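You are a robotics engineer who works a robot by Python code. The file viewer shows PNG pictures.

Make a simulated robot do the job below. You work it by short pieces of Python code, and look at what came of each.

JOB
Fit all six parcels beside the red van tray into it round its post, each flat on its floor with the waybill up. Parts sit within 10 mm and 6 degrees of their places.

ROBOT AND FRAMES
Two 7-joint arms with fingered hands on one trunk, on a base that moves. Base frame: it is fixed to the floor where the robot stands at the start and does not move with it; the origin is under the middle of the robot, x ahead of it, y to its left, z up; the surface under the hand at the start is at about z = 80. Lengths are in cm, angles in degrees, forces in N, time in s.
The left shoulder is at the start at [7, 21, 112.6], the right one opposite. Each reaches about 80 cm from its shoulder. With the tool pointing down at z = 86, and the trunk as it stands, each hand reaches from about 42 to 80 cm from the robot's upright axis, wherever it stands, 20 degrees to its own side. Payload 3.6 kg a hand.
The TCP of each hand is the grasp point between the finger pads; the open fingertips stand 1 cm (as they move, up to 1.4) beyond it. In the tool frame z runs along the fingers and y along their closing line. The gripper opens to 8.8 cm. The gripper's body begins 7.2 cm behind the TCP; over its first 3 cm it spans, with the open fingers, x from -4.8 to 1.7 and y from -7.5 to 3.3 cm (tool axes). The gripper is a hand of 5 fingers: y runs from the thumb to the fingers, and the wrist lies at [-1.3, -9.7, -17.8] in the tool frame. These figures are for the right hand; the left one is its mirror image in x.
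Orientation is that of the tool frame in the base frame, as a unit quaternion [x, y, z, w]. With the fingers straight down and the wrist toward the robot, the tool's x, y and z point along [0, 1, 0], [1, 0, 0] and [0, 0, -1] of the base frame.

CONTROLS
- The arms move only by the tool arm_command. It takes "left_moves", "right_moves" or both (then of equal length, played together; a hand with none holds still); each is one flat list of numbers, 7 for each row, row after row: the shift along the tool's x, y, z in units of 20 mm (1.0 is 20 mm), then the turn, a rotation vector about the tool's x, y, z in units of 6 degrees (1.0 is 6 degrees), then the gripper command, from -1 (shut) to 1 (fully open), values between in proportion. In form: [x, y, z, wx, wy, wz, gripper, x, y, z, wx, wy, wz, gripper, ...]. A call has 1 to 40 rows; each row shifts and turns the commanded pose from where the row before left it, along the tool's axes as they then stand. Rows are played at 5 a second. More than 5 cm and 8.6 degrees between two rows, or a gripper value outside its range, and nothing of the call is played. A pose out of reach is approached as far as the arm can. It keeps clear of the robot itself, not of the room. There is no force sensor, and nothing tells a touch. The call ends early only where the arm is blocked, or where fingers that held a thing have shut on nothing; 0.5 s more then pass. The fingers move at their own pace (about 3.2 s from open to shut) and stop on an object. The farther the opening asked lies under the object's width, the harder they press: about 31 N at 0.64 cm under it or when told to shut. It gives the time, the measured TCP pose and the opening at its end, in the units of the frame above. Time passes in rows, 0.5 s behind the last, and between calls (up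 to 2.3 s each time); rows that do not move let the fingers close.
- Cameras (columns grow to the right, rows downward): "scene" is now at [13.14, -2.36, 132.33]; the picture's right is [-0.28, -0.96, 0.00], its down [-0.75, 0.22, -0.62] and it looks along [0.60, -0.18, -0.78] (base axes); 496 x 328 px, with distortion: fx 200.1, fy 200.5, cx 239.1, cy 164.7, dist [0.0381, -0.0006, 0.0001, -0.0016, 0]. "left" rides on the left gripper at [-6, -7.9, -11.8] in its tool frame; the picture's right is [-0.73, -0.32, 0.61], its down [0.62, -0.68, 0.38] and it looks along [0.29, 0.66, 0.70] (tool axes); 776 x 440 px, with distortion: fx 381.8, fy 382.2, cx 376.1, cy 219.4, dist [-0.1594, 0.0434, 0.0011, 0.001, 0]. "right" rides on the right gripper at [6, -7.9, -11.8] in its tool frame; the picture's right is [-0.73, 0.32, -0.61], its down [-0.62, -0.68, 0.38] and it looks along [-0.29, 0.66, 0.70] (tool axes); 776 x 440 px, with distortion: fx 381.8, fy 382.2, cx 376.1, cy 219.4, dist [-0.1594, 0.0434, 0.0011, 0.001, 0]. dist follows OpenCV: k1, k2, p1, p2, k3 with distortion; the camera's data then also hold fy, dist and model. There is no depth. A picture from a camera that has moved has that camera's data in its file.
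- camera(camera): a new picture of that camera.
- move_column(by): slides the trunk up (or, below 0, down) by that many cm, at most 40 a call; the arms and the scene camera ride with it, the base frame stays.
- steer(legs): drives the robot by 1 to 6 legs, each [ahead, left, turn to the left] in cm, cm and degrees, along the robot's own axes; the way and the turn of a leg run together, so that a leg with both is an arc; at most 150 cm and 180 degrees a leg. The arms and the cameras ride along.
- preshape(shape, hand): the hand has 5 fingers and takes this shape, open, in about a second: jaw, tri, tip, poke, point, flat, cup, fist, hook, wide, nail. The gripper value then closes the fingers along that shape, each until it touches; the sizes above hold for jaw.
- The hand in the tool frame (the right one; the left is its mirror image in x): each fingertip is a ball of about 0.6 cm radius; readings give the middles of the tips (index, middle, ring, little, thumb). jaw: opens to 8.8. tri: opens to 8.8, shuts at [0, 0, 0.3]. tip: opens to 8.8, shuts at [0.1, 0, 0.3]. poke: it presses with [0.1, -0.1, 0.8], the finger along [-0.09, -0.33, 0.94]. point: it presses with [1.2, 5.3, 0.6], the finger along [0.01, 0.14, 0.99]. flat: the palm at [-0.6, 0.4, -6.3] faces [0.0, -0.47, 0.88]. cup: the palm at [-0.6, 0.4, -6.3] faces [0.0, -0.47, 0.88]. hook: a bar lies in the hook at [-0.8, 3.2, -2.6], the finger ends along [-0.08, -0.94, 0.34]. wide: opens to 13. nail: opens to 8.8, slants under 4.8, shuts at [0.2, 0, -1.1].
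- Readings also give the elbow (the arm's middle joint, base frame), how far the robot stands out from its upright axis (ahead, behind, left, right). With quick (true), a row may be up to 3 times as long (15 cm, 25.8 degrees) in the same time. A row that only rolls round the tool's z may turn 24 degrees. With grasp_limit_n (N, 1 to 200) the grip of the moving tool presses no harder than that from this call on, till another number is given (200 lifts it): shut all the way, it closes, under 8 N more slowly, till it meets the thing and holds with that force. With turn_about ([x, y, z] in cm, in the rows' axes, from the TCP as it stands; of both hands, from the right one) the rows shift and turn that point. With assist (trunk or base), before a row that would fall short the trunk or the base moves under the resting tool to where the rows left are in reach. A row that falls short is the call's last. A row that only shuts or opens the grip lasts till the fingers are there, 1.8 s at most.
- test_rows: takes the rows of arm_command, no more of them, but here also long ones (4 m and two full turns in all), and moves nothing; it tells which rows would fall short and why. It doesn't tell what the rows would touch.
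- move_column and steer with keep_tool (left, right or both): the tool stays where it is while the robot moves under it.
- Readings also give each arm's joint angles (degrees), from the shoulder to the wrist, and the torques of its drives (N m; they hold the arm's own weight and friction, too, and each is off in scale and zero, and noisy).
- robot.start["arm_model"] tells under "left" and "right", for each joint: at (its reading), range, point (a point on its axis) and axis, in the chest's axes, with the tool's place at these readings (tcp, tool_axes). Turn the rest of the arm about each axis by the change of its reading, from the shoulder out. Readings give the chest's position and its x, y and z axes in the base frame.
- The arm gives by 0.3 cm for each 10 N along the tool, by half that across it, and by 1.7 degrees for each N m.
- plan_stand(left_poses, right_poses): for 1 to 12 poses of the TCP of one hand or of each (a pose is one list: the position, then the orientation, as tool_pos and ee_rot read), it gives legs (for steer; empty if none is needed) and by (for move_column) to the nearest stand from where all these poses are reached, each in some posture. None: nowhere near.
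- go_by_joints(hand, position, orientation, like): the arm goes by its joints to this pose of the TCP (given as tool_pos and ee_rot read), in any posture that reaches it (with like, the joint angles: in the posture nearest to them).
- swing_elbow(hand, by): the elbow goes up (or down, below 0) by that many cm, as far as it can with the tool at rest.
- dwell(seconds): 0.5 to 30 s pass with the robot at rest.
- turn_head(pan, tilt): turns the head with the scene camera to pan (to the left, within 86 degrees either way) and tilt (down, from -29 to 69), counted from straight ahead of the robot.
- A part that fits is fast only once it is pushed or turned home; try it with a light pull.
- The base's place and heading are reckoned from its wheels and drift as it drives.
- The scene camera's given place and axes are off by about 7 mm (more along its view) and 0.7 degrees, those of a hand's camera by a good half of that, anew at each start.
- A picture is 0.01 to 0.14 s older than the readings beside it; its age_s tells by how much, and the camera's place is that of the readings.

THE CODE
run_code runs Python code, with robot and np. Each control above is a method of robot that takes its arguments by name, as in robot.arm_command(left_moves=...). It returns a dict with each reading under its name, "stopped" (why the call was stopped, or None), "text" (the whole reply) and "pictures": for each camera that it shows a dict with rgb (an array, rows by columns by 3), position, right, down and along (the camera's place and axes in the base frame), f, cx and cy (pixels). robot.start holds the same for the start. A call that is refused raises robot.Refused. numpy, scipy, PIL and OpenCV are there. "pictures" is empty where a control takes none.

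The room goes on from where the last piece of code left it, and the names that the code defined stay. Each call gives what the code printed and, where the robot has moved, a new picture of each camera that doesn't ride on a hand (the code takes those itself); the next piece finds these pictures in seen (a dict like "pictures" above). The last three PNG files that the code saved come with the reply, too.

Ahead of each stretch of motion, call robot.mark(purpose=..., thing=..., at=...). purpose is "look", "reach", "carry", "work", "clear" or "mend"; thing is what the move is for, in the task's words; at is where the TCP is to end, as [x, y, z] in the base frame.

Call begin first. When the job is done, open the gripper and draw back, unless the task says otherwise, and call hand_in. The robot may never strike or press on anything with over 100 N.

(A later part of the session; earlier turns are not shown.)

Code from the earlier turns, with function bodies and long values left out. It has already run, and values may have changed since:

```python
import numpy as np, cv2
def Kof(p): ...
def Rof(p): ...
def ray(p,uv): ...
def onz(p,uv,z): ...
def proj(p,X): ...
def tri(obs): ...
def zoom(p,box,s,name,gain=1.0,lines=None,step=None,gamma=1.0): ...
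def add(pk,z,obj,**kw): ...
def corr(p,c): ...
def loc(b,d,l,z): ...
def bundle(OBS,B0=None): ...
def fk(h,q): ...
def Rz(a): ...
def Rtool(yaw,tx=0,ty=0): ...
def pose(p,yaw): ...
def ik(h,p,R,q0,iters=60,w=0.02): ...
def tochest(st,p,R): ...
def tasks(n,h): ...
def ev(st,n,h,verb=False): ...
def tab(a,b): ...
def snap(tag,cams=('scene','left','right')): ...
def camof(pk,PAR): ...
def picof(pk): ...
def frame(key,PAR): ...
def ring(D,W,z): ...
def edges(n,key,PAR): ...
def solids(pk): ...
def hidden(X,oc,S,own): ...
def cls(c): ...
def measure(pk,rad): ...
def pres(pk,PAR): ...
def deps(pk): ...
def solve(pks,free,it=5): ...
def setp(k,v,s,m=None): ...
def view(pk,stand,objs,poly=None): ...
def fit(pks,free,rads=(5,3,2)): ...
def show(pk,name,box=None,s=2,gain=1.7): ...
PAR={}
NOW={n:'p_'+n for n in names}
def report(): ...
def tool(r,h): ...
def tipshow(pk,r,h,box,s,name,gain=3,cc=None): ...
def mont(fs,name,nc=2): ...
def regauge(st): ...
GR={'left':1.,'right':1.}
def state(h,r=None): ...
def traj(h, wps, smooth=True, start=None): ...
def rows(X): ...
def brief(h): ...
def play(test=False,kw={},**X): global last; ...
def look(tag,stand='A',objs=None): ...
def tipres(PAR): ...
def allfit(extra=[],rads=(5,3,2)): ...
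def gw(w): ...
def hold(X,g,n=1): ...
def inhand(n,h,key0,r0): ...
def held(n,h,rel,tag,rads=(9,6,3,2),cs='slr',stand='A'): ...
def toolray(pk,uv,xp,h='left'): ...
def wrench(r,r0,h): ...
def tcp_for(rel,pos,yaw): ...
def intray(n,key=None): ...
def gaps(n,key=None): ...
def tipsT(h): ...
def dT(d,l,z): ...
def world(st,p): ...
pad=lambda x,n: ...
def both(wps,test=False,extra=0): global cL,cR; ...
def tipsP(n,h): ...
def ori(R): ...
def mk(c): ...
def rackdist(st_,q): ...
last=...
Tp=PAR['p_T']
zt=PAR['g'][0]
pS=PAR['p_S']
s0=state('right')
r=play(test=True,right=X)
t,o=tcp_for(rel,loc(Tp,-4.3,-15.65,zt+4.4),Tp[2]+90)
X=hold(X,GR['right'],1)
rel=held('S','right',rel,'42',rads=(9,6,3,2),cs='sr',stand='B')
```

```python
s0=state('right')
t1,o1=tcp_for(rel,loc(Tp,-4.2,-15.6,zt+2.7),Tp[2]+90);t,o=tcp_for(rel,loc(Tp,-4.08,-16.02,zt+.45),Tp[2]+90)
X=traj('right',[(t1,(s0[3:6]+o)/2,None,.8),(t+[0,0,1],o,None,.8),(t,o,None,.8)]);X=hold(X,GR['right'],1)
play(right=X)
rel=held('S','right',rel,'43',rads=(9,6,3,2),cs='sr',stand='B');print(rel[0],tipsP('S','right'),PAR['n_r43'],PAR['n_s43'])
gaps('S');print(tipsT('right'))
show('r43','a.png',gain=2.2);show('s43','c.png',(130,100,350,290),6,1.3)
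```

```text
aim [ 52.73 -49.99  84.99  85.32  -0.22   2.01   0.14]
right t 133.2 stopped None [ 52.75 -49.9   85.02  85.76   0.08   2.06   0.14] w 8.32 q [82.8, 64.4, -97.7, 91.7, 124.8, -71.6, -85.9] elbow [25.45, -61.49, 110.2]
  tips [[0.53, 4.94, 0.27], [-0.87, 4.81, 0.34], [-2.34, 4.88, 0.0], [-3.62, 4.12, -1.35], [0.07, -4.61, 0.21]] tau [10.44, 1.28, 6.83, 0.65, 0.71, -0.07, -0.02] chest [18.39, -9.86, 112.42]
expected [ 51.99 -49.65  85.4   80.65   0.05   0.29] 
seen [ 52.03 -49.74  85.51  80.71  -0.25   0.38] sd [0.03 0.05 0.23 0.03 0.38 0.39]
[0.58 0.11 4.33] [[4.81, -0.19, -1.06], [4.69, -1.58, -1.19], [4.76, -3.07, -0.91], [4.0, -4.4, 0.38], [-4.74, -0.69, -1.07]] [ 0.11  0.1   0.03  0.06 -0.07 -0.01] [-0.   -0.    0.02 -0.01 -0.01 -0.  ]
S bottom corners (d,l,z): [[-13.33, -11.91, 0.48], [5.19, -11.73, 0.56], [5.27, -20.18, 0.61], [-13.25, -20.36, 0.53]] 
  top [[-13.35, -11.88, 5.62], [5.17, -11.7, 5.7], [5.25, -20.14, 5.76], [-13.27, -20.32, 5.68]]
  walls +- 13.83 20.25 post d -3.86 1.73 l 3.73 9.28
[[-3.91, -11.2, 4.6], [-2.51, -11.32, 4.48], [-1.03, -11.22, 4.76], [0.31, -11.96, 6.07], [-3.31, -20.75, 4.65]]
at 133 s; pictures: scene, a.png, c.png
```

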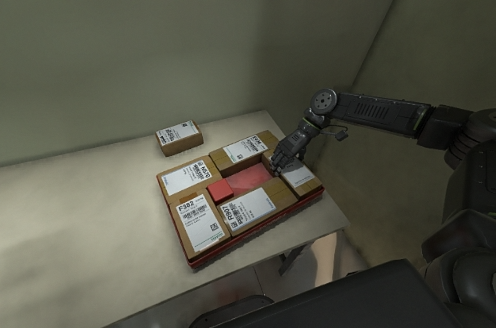

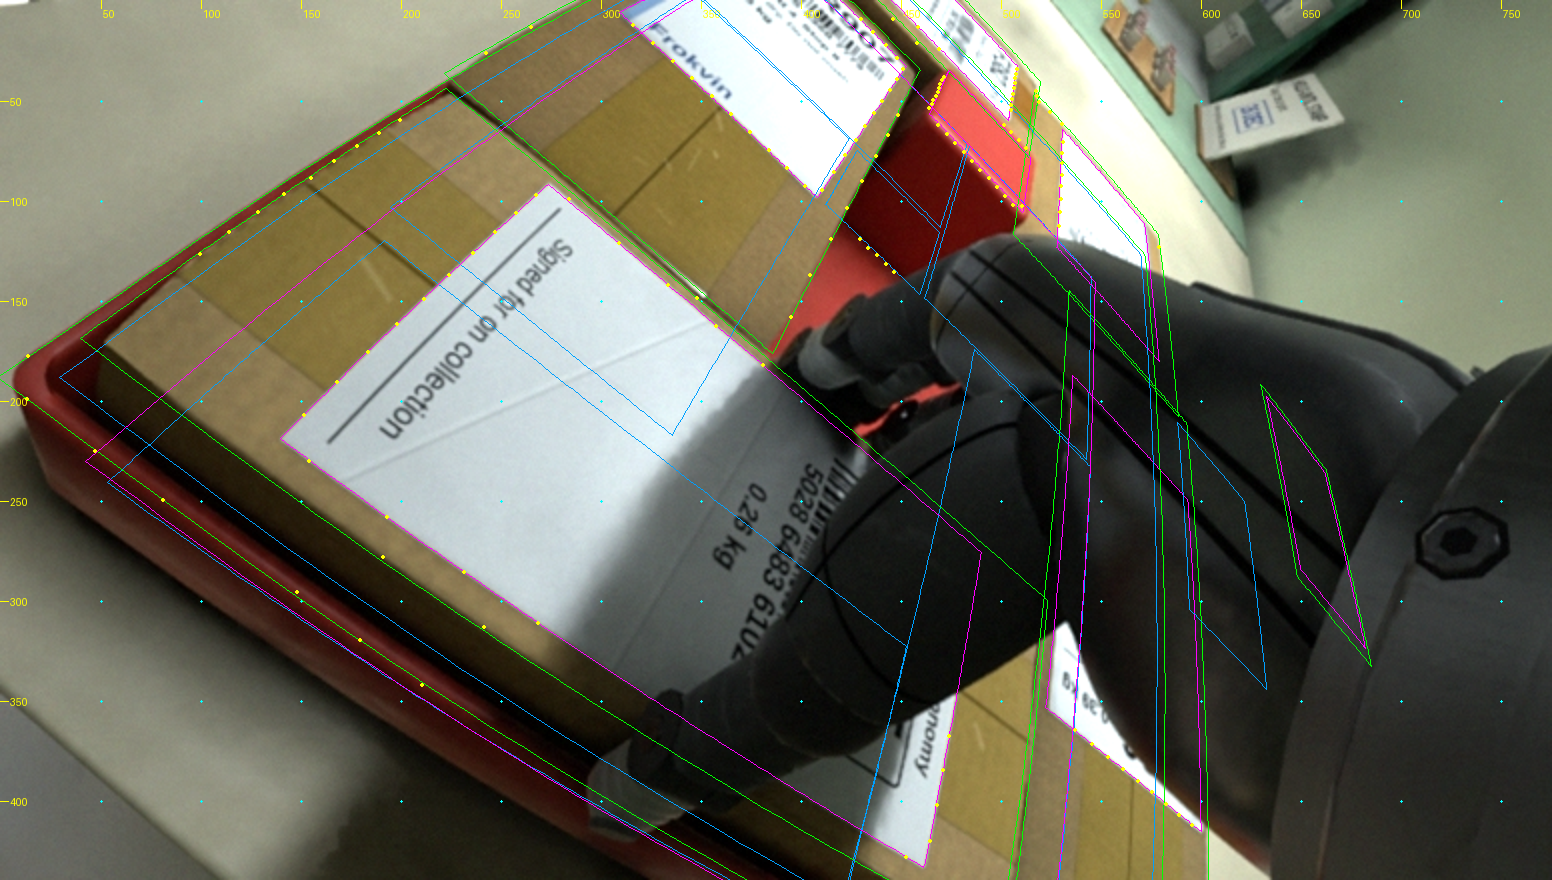

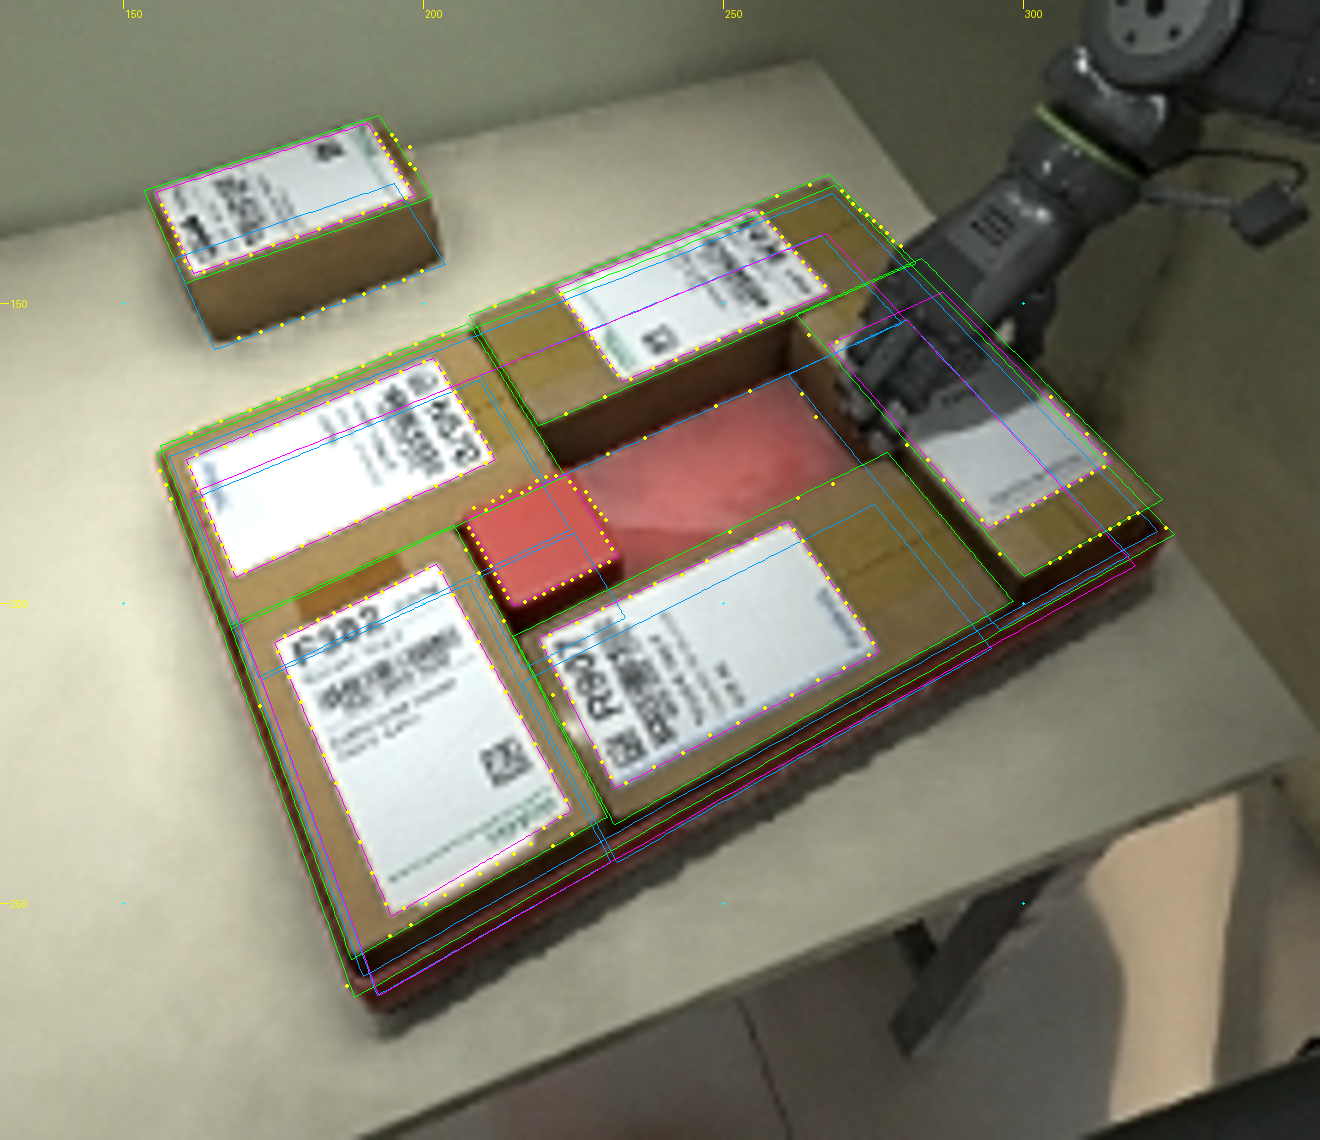

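```python
import inspect
print(state('right'), GR)
print(NOW)
for k in ('p_T','p_U','h_S43'):
    print(k, PAR[k])
```

```text
[ 52.75 -49.9   85.02  85.76   0.08   2.06   0.14] {'left': np.float64(-0.15384615384615385), 'right': np.float64(0.1384615384615384)}
{'F': 'p_Fin', 'N': 'p_Nin', 'E': 'p_Ein', 'R': 'p_Rin', 'U': 'p_U', 'S': 'h_S43', 'T': 'p_T', 'P': 'p_P'}
p_T [ 57.45 -34.12  -5.04]
p_U [ 85.93 -27.54  -5.01]
h_S43 [ 52.03 -49.74  85.51  80.71  -0.25   0.38]
at 133 s; pictures: none, as the robot has not moved
```

```python
gaps('S');print(tipsT('right'));print(tipsP('S','right'))
for n in 'FNER': gaps(n)
print(PAR['d_U'],PAR['d_S'])
show('r43','a.png');show('s43','c.png',(130,100,350,290),6,1.3)
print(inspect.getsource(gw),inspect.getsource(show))
print(last['text'])
```

```text
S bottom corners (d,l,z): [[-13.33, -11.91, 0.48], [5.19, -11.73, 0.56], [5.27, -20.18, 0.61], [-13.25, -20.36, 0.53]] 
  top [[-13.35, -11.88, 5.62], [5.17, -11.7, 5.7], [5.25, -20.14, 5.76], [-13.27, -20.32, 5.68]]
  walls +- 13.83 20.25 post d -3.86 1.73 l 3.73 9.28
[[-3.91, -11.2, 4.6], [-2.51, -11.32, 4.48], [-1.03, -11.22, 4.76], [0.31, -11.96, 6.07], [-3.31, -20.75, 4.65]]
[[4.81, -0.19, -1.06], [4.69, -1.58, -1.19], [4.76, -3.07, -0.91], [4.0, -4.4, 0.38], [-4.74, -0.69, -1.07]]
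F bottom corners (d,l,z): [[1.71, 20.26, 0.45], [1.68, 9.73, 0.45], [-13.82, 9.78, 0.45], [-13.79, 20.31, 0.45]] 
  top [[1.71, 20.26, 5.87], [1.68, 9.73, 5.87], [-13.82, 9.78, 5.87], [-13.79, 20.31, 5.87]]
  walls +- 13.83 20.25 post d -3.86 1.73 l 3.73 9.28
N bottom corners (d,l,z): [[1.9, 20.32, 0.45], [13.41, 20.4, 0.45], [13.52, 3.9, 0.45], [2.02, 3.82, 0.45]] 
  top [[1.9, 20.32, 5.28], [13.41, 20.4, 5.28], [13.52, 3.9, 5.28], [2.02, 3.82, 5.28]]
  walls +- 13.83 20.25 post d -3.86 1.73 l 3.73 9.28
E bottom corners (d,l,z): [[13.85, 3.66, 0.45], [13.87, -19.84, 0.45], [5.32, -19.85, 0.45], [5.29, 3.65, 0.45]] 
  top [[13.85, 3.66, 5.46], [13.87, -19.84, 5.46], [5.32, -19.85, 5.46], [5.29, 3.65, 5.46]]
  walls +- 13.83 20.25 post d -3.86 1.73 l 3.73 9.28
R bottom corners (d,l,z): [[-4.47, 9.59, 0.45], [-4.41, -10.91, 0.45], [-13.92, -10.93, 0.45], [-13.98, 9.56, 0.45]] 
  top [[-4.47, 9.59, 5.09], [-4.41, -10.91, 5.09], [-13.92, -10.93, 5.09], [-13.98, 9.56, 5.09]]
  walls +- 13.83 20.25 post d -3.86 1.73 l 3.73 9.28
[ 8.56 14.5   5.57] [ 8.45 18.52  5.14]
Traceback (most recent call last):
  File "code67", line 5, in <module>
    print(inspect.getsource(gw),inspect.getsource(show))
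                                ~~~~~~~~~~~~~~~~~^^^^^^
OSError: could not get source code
at 133 s; pictures: a.png, c.png
```

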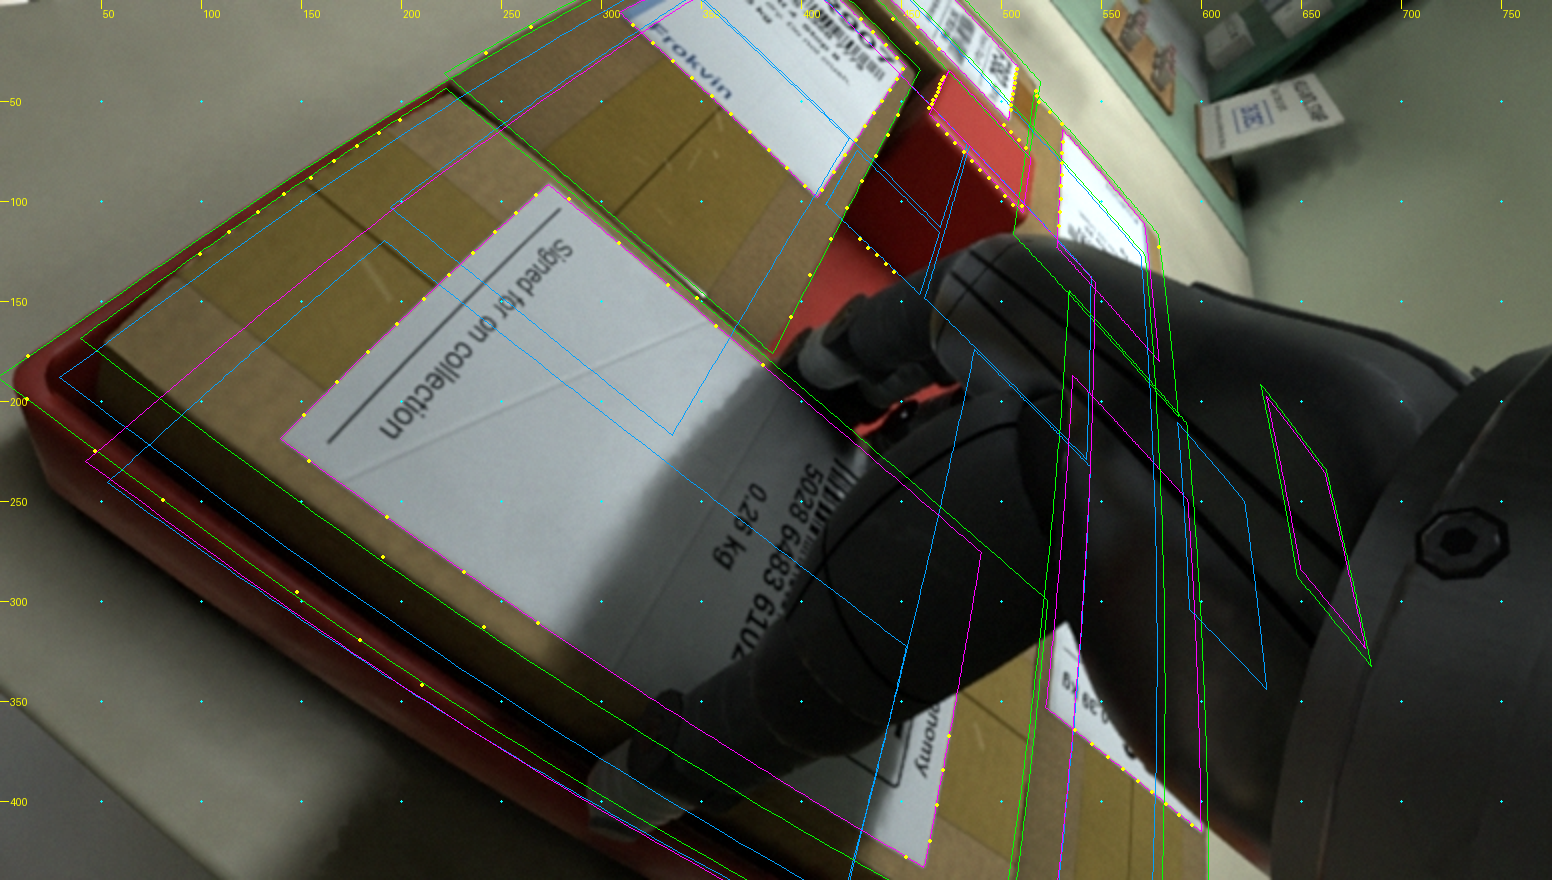

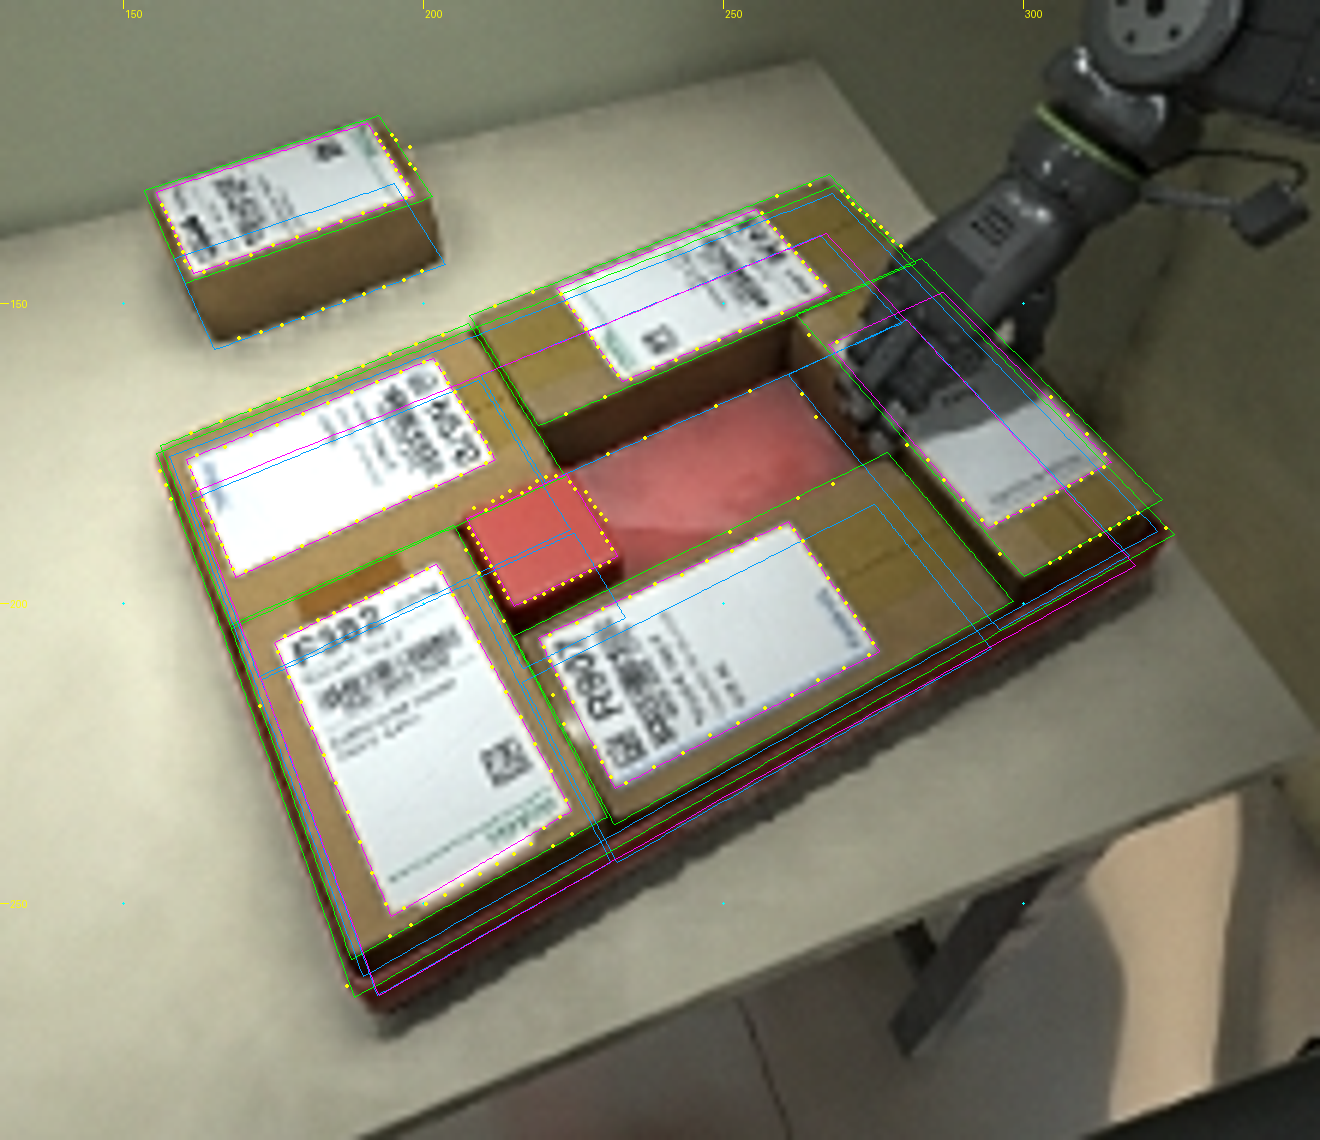

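```python
pU=PAR['p_U'].copy();ztopU=zt+PAR['d_U'][2]
s0=state('right');s1=s0.copy();s1[6]=gw(9.9)
up=s0[:3]+[0.25,0,3.0]
pre=loc(pU,0,0.3,ztopU+2.2)
mid=(up+pre)/2+[0,0,2.5]
Y=traj('right',[(up,tuple(s0[3:6]),gw(10.3),1.2),(up+[3,2,1.5],76,None,2.5),(pre+[-3,-2,1.5],3,None,3.5),(pre,pU[2],gw(10.3),2.0)],start=s1)
X=np.r_[[s0,s1],Y[1:]]
print(X)
play(test=True,right=X)
```

```text
[[ 52.75 -49.9   85.02  85.76   0.08   2.06   0.14]
 [ 52.75 -49.9   85.02  85.76   0.08   2.06   0.52]
 [ 52.78 -49.9   85.4   85.76   0.08   2.06   0.53]
 [ 52.85 -49.9   86.17  85.76   0.08   2.06   0.55]
 [ 53.17 -49.74  87.29  84.97   0.07   1.9    0.57]
 [ 54.08 -49.17  88.34  82.19   0.05   1.31   0.58]
 [ 55.81 -48.01  89.07  77.01   0.02   0.62   0.58]
 [ 58.2  -46.38  89.44  70.13   0.     0.1    0.58]
 [ 60.89 -44.51  89.51  62.75   0.     0.     0.58]
 [ 63.66 -42.6   89.5   55.25   0.     0.     0.58]
 [ 66.43 -40.68  89.49  47.75   0.     0.     0.58]
 [ 69.2  -38.77  89.48  40.26   0.     0.     0.58]
 [ 71.96 -36.85  89.47  32.76   0.     0.     0.58]
 [ 74.73 -34.93  89.46  25.26   0.     0.     0.58]
 [ 77.5  -33.02  89.45  17.77   0.     0.     0.58]
 [ 80.26 -31.11  89.44  10.31   0.     0.     0.58]
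 [ 82.58 -29.51  89.18   4.03   0.     0.     0.58]
 [ 84.48 -28.23  88.68  -1.07   0.     0.     0.58]
 [ 85.46 -27.57  88.18  -3.7    0.     0.     0.58]
 [ 85.95 -27.24  87.94  -5.01   0.     0.     0.58]]
19 every row is in reach
right fingertips at the last pose, as now bent (base frame): [[91.1, -27.3, 87.9], [90.7, -28.7, 87.8], [90.7, -30.1, 88.1], [89.8, -31.3, 89.4], [81.4, -26.9, 87.9]]
at 133 s; pictures: scene
```

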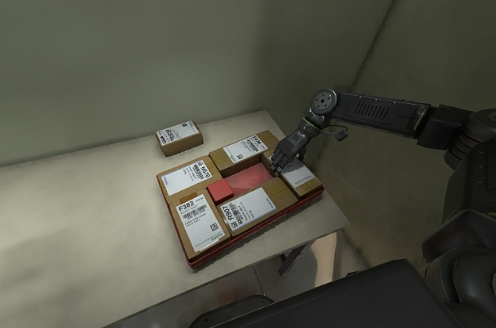

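```python
robot.mark(purpose='clear',thing='parcel L125',at=[float(v) for v in up])
play(right=X[:2])
robot.mark(purpose='reach',thing='parcel U644',at=[float(v) for v in loc(pU,0,0.3,ztopU-0.8)])
play(right=X[1:])
NOW['S']='p_Sin';setp('p_Sin',PAR['h_S43'][:3],[3,3,10])
NOW['U']='p_U1';setp('p_U1',PAR['p_U'],[3,3,10])
look('44','B')
sd=fit(['s44','r44'],['p_Sin','p_U1','n_s44','n_r44'],(8,5,3,2))
for k in ['p_Sin','p_U1','n_s44','n_r44']: print(k,PAR[k],sd[k])
gaps('S');print(tipsP('U','right'))
show('r44','a.png');show('s44','c.png',(130,100,350,290),6,1.3)
```

```text
aim [ 52.75 -49.9   85.02  85.76   0.08   2.06   0.52]
right t 134.9 stopped None [ 52.52 -49.99  85.06  85.64  -0.05   1.72   0.52] w 10.09 q [82.7, 64.8, -97.6, 91.9, 124.8, -71.4, -86.1] elbow [25.49, -62.12, 110.16]
  tips [[0.54, 5.6, -0.08], [-0.92, 5.53, -0.01], [-2.29, 5.51, -0.3], [-3.57, 5.16, -1.88], [-0.03, -5.61, -0.17]] tau [10.73, 0.82, 6.39, 0.38, 0.45, 0.02, -0.02] chest [18.38, -9.84, 112.42]
aim [ 85.95 -27.24  87.94  -5.01   0.     0.     0.58]
right t 138.9 stopped None [ 86.04 -27.26  88.08  -5.11  -0.15   0.33   0.58] w 10.22 q [90.8, -2.5, -111.6, 42.0, 82.5, -45.5, 42.4] elbow [48.59, -37.07, 112.09]
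  tips [[0.51, 5.68, -0.22], [-0.86, 5.64, -0.07], [-2.26, 5.72, -0.35], [-3.6, 5.43, -2.09], [-0.03, -5.69, -0.35]] tau [16.46, -0.56, 3.97, -1.87, -0.3, 0.49, 0.0] chest [18.42, -9.7, 112.67]
p_Sin [ 51.97 -49.76  85.63] [0.1  0.11 1.25]
p_U1 [ 85.99 -27.55  -4.9 ] [0.07 0.06 0.24]
n_s44 [ 0.   -0.01  0.02 -0.01 -0.01 -0.01] [0.06 0.06 0.06 0.06 0.06 0.08]
n_r44 [-0.05  0.03  0.06  0.02  0.04 -0.  ] [0.05 0.06 0.05 0.09 0.09 0.1 ]
S bottom corners (d,l,z): [[-13.39, -11.96, 0.45], [5.12, -11.74, 0.45], [5.22, -20.18, 0.45], [-13.3, -20.4, 0.45]] 
  top [[-13.39, -11.96, 5.6], [5.12, -11.74, 5.6], [5.22, -20.18, 5.6], [-13.3, -20.4, 5.6]]
  walls +- 13.83 20.25 post d -3.86 1.73 l 3.73 9.28
[[5.7, 0.79, 2.58], [5.66, -0.58, 2.42], [5.73, -1.99, 2.69], [5.43, -3.33, 4.43], [-5.67, 0.29, 2.68]]
at 139 s; pictures: scene, a.png, c.png
```

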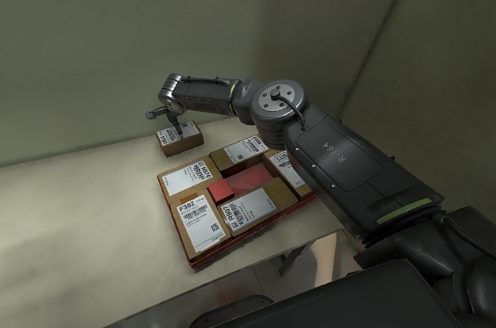

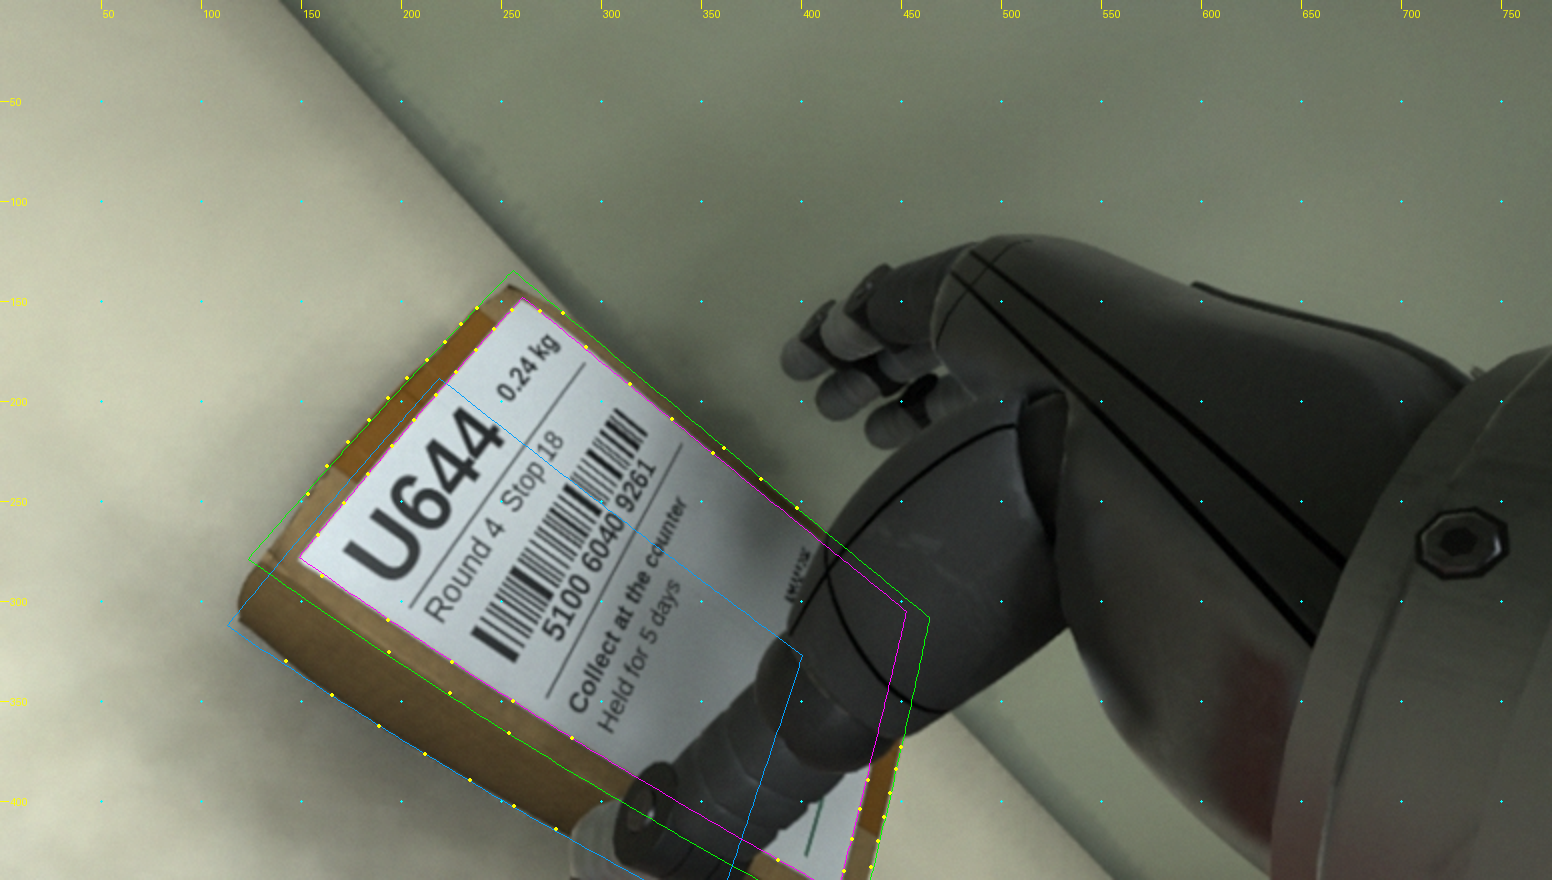

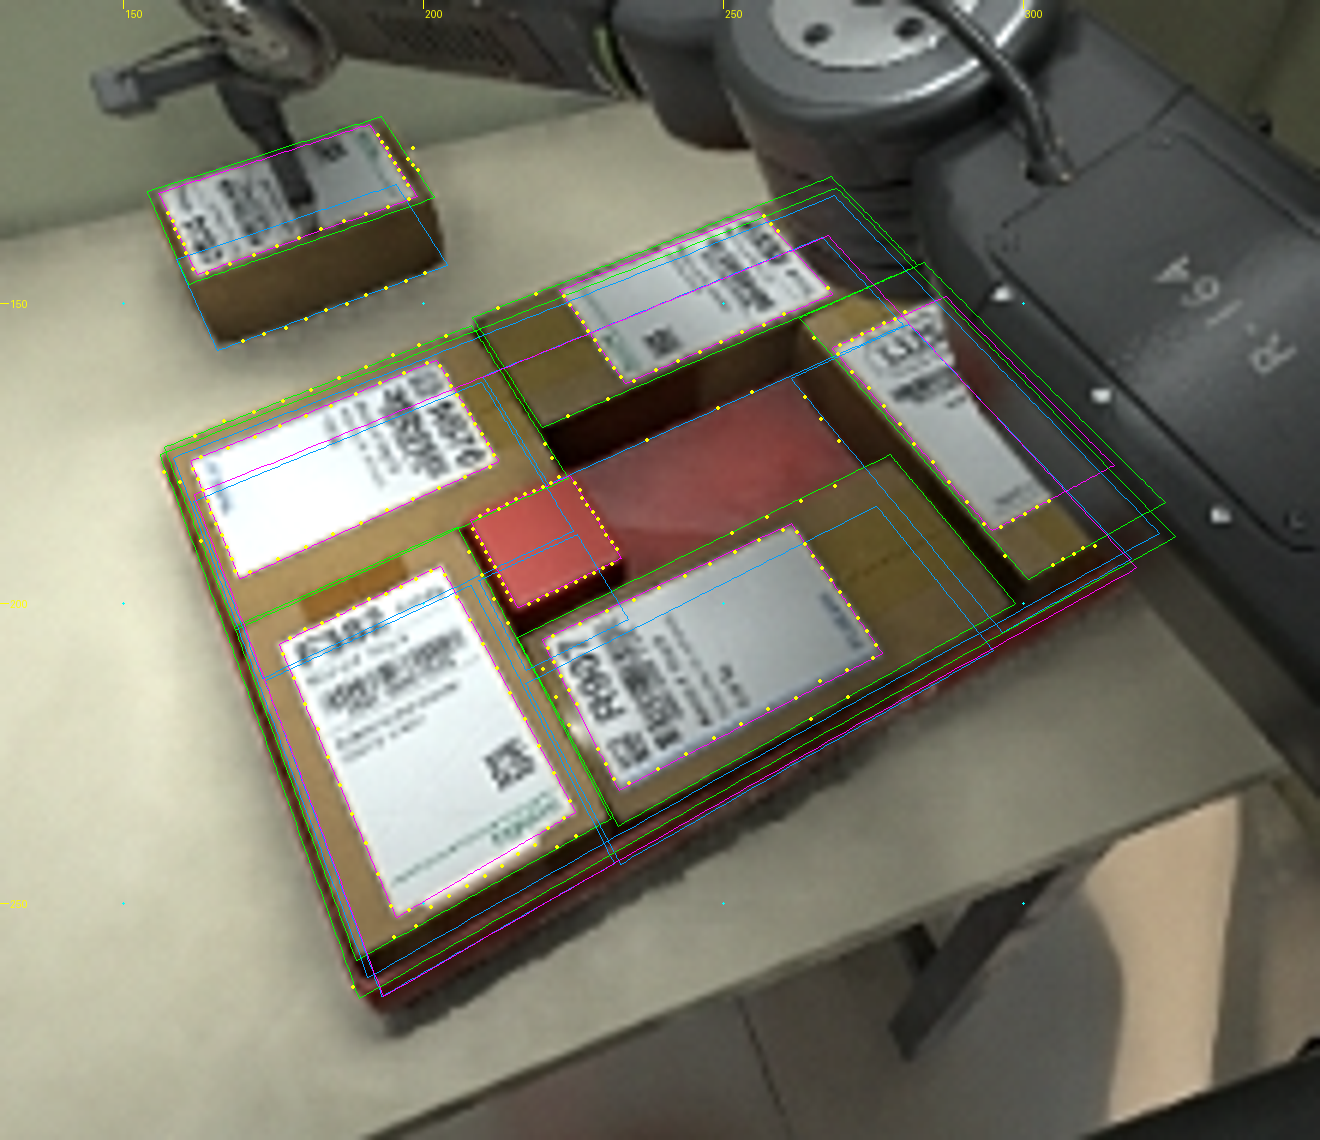

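```python
pU=PAR['p_U1'].copy()
g=loc(pU,0,0.3,ztopU-0.88)
robot.mark(purpose='reach',thing='parcel U644',at=[float(v) for v in g])
X=traj('right',[(g,pU[2],None,1.2)])
X=hold(X,GR['right'],1);X=hold(X,gw(7.5),6)
play(right=X)
NOW['U']='p_U2';setp('p_U2',pU,[3,3,10]);look('45','B')
sd=fit(['s45','r45'],['p_U2','n_s45','n_r45'],(8,5,3,2))
print(PAR['p_U2'],sd['p_U2'])
rel=inhand('U','right','p_U2',last)
print(tipsP('U','right'))
show('r45','a.png')
```

```text
aim [ 86.02 -27.26  84.86  -4.9    0.     0.     0.15]
right t 142.9 stopped None [ 86.03 -27.29  84.97  -5.19   0.15  -0.17   0.15] w 8.28 q [84.0, -3.6, -102.5, 37.4, 72.6, -46.8, 39.9] elbow [48.69, -36.5, 108.95]
  tips [[0.51, 4.88, 0.2], [-0.86, 4.71, 0.25], [-2.3, 4.73, 0.04], [-3.51, 4.05, -1.23], [0.0, -4.85, 0.26]] tau [13.93, 0.1, 3.19, -0.09, -0.16, 0.05, -0.1] chest [18.38, -9.69, 112.65]
[ 86.24 -27.49  -5.55] [0.07 0.06 0.22]
[[4.65, 0.72, -0.98], [4.49, -0.65, -1.03], [4.52, -2.09, -0.81], [3.85, -3.3, 0.46], [-5.08, 0.15, -1.01]]
at 143 s; pictures: scene, a.png
```

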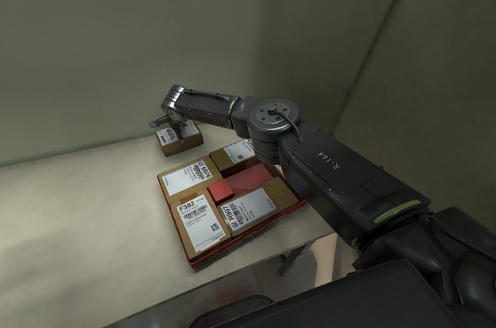

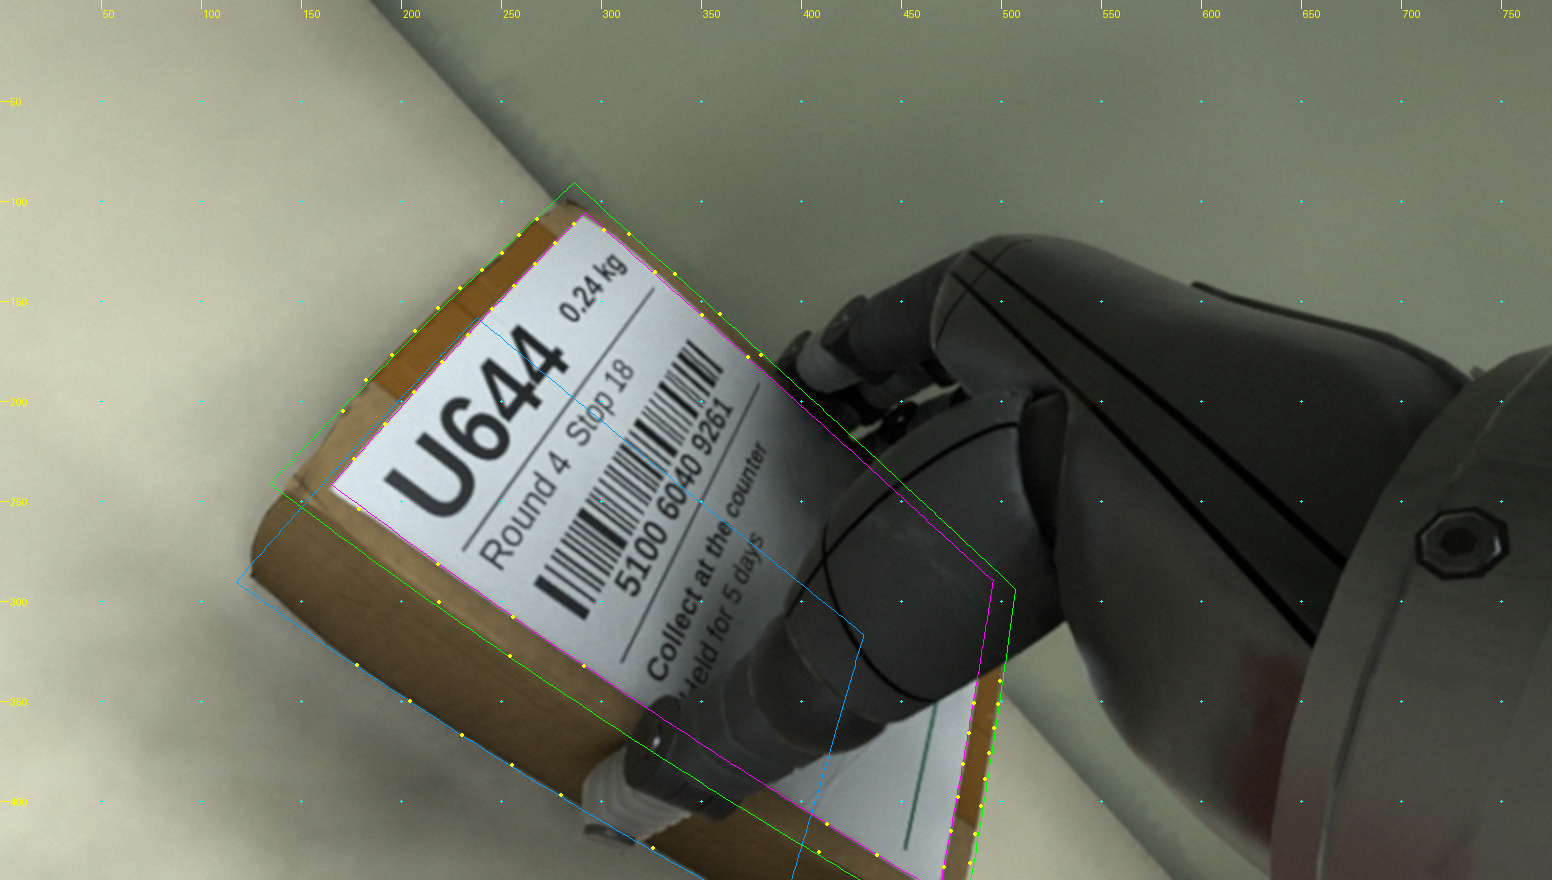

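```python
Tp=PAR['p_T']
tU,oU=tcp_for(rel,loc(Tp,0.35,-4.0,zt+0.45+0.7),Tp[2])
robot.mark(purpose='carry',thing='parcel U644',at=[float(v) for v in tU])
c0=X[-1].copy()
X=traj('right',[(c0[:3]+[-0.3,0,2.6],tuple(c0[3:6]),None,0.9)],start=c0)
play(right=X)
rel=held('U','right',rel,'46',rads=(14,9,6,3,2),cs='sr',stand='B')
print(tipsP('U','right'));gaps('U')
show('r46','a.png');show('s46','c.png',(130,100,350,290),6,1.3)
```

```text
aim [ 85.72 -27.26  87.46  -4.9    0.     0.     0.15]
right t 145.1 stopped None [ 85.75 -27.5   87.48  -5.27  -0.09  -0.24   0.15] w 8.41 q [84.3, -0.4, -94.9, 43.5, 65.6, -52.2, 41.4] elbow [48.84, -38.01, 109.19]
  tips [[0.49, 4.82, 0.23], [-0.86, 4.71, 0.25], [-2.3, 4.73, 0.04], [-3.61, 4.01, -1.19], [0.0, -4.85, 0.26]] tau [18.68, -0.14, 4.89, 0.13, -0.46, 0.54, 0.02] chest [18.46, -9.71, 112.66]
expected [ 85.98 -27.71  -5.63  82.68  -0.07  -0.25] 
seen [ 86.02 -27.7   -5.35  82.47  -0.88  -0.9 ] sd [0.09 0.07 0.25 0.07 0.42 0.41]
[[4.61, 0.6, -0.85], [4.5, -0.75, -0.88], [4.52, -2.19, -0.69], [3.82, -3.52, 0.54], [-5.06, 0.09, -0.75]]
U bottom corners (d,l,z): [[32.21, 16.13, 2.26], [32.13, 1.63, 2.48], [23.57, 1.67, 2.35], [23.66, 16.17, 2.12]] 
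  top [[32.12, 16.21, 7.83], [32.04, 1.72, 8.05], [23.49, 1.76, 7.92], [23.57, 16.26, 7.69]]
  walls +- 13.83 20.25 post d -3.86 1.73 l 3.73 9.28
at 145 s; pictures: scene, a.png, c.png
```

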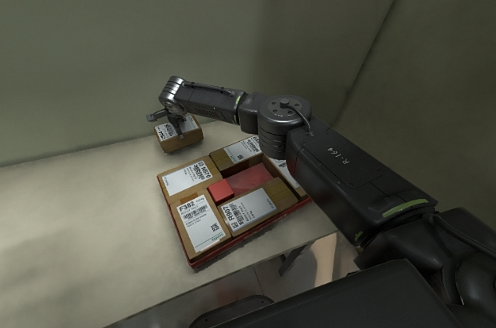

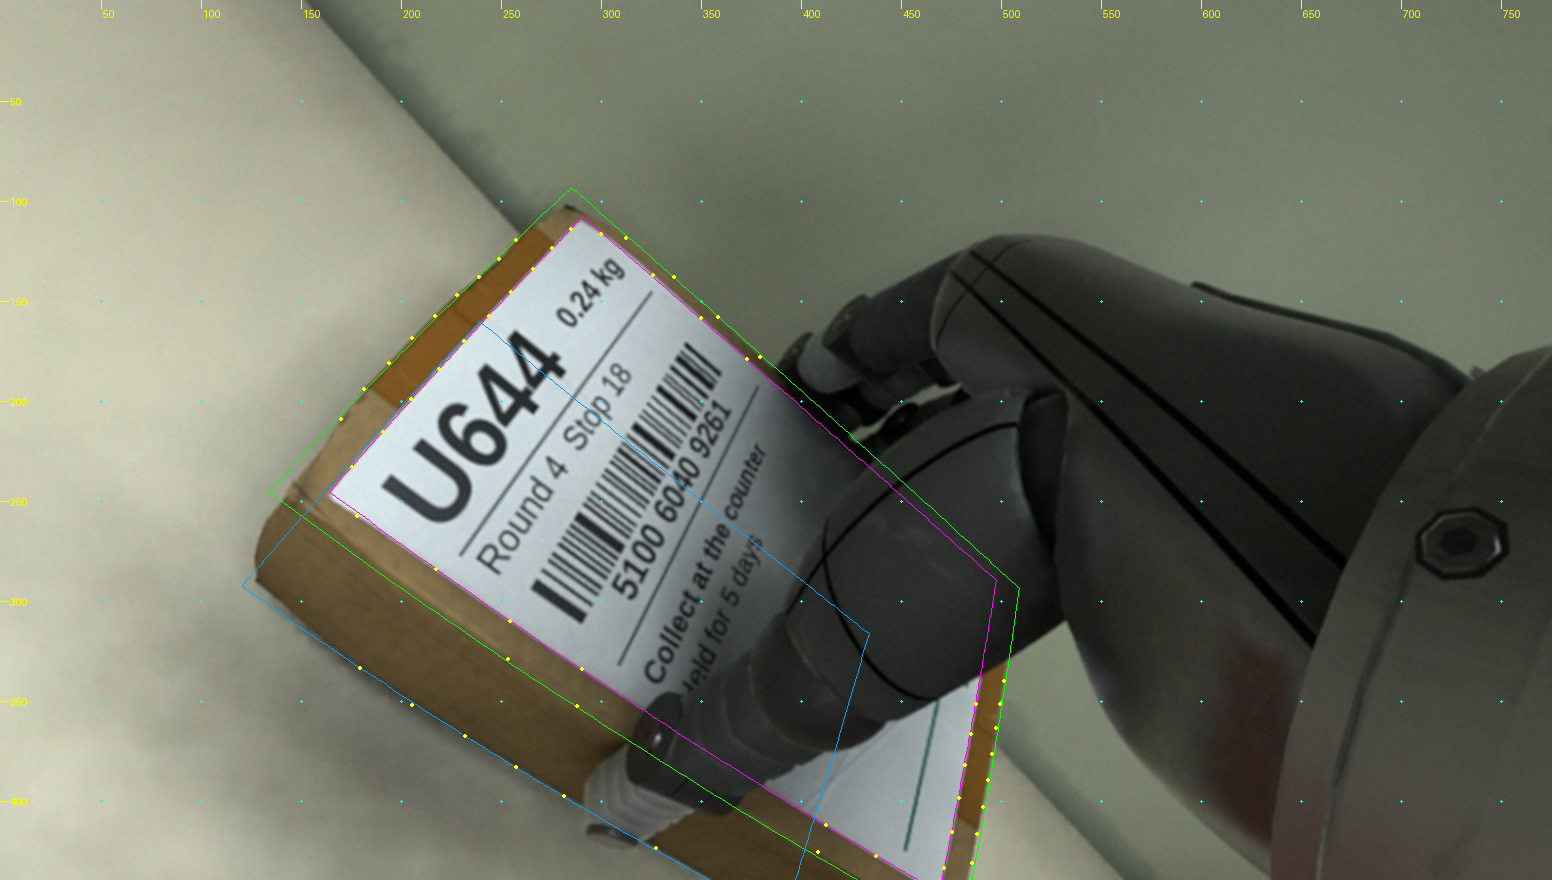

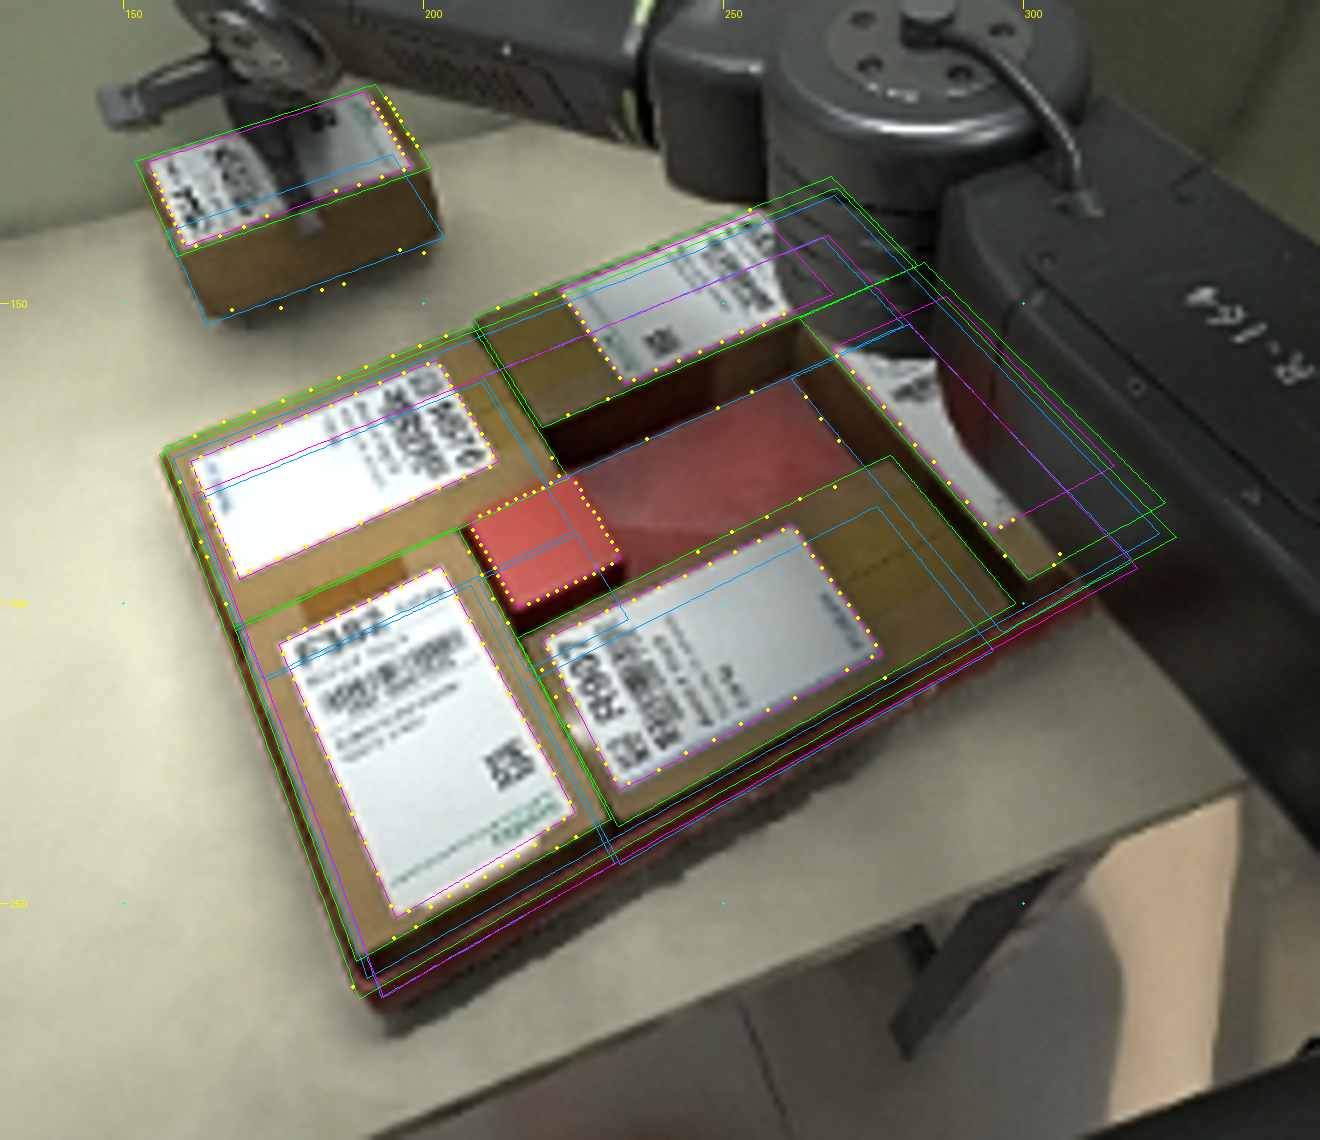

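```python
w1,o1=tcp_for(rel,loc(Tp,24.5,7.0,zt+7.6),Tp[2])
w2,o2=tcp_for(rel,loc(Tp,3.0,-3.2,zt+7.8),Tp[2])
w3,o3=tcp_for(rel,loc(Tp,0.45,-4.05,zt+6.8),Tp[2])
X=traj('right',[(w1,tuple(o1),None,1.6),(w2,tuple(o2),None,2.2),(w3,tuple(o3),None,1.2)])
r=play(test=True,right=X)
if 'every row is in reach' in r['text']:
    play(right=X)
    rel=held('U','right',rel,'47',rads=(14,9,6,3,2),cs='sr',stand='B')
    print(tipsP('U','right'));gaps('U');print(PAR['n_s47'],PAR['n_r47'])
    show('r47','a.png');show('s47','c.png',(130,100,350,290),6,1.3)
```

```text
20 every row is in reach
right fingertips at the last pose, as now bent (base frame): [[62.2, -37.9, 91.7], [62.0, -39.3, 91.5], [61.9, -40.7, 91.7], [61.1, -42.0, 93.0], [52.5, -37.6, 91.8]]
aim [ 57.35 -38.07  91.98  -4.95   0.81   0.64   0.15]
right t 150.4 stopped None [ 57.28 -37.9   91.94  -4.94   1.01   0.77   0.15] w 8.4 q [91.2, 58.1, -96.8, 131.2, 53.5, -68.5, 68.6] elbow [28.92, -60.78, 112.71]
  tips [[0.45, 4.73, 0.25], [-0.86, 4.71, 0.25], [-2.3, 4.73, 0.04], [-3.66, 4.04, -1.19], [0.11, -4.82, 0.18]] tau [10.39, -0.37, 6.85, -0.09, -0.71, 0.29, 0.07] chest [18.37, -9.78, 112.52]
expected [ 57.46 -38.    -5.03  86.92   0.12   0.2 ] 
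seen [ 57.53 -38.15  -5.95  86.89   0.38  -0.12] sd [0.05 0.04 0.23 0.05 0.42 0.39]
[[4.45, 0.79, -0.86], [4.45, -0.52, -0.87], [4.5, -1.96, -0.67], [3.86, -3.34, 0.56], [-5.09, 0.29, -0.6]]
U bottom corners (d,l,z): [[4.83, 3.17, 6.78], [4.6, -11.33, 6.68], [-3.96, -11.2, 6.66], [-3.73, 3.3, 6.76]] 
  top [[4.81, 3.13, 12.35], [4.58, -11.37, 12.25], [-3.97, -11.23, 12.24], [-3.74, 3.26, 12.33]]
  walls +- 13.83 20.25 post d -3.86 1.73 l 3.73 9.28
[-0.   -0.01  0.03 -0.01 -0.01 -0.01] [ 0.04 -0.01  0.11 -0.05 -0.07  0.06]
at 150 s; pictures: scene, a.png, c.png
```

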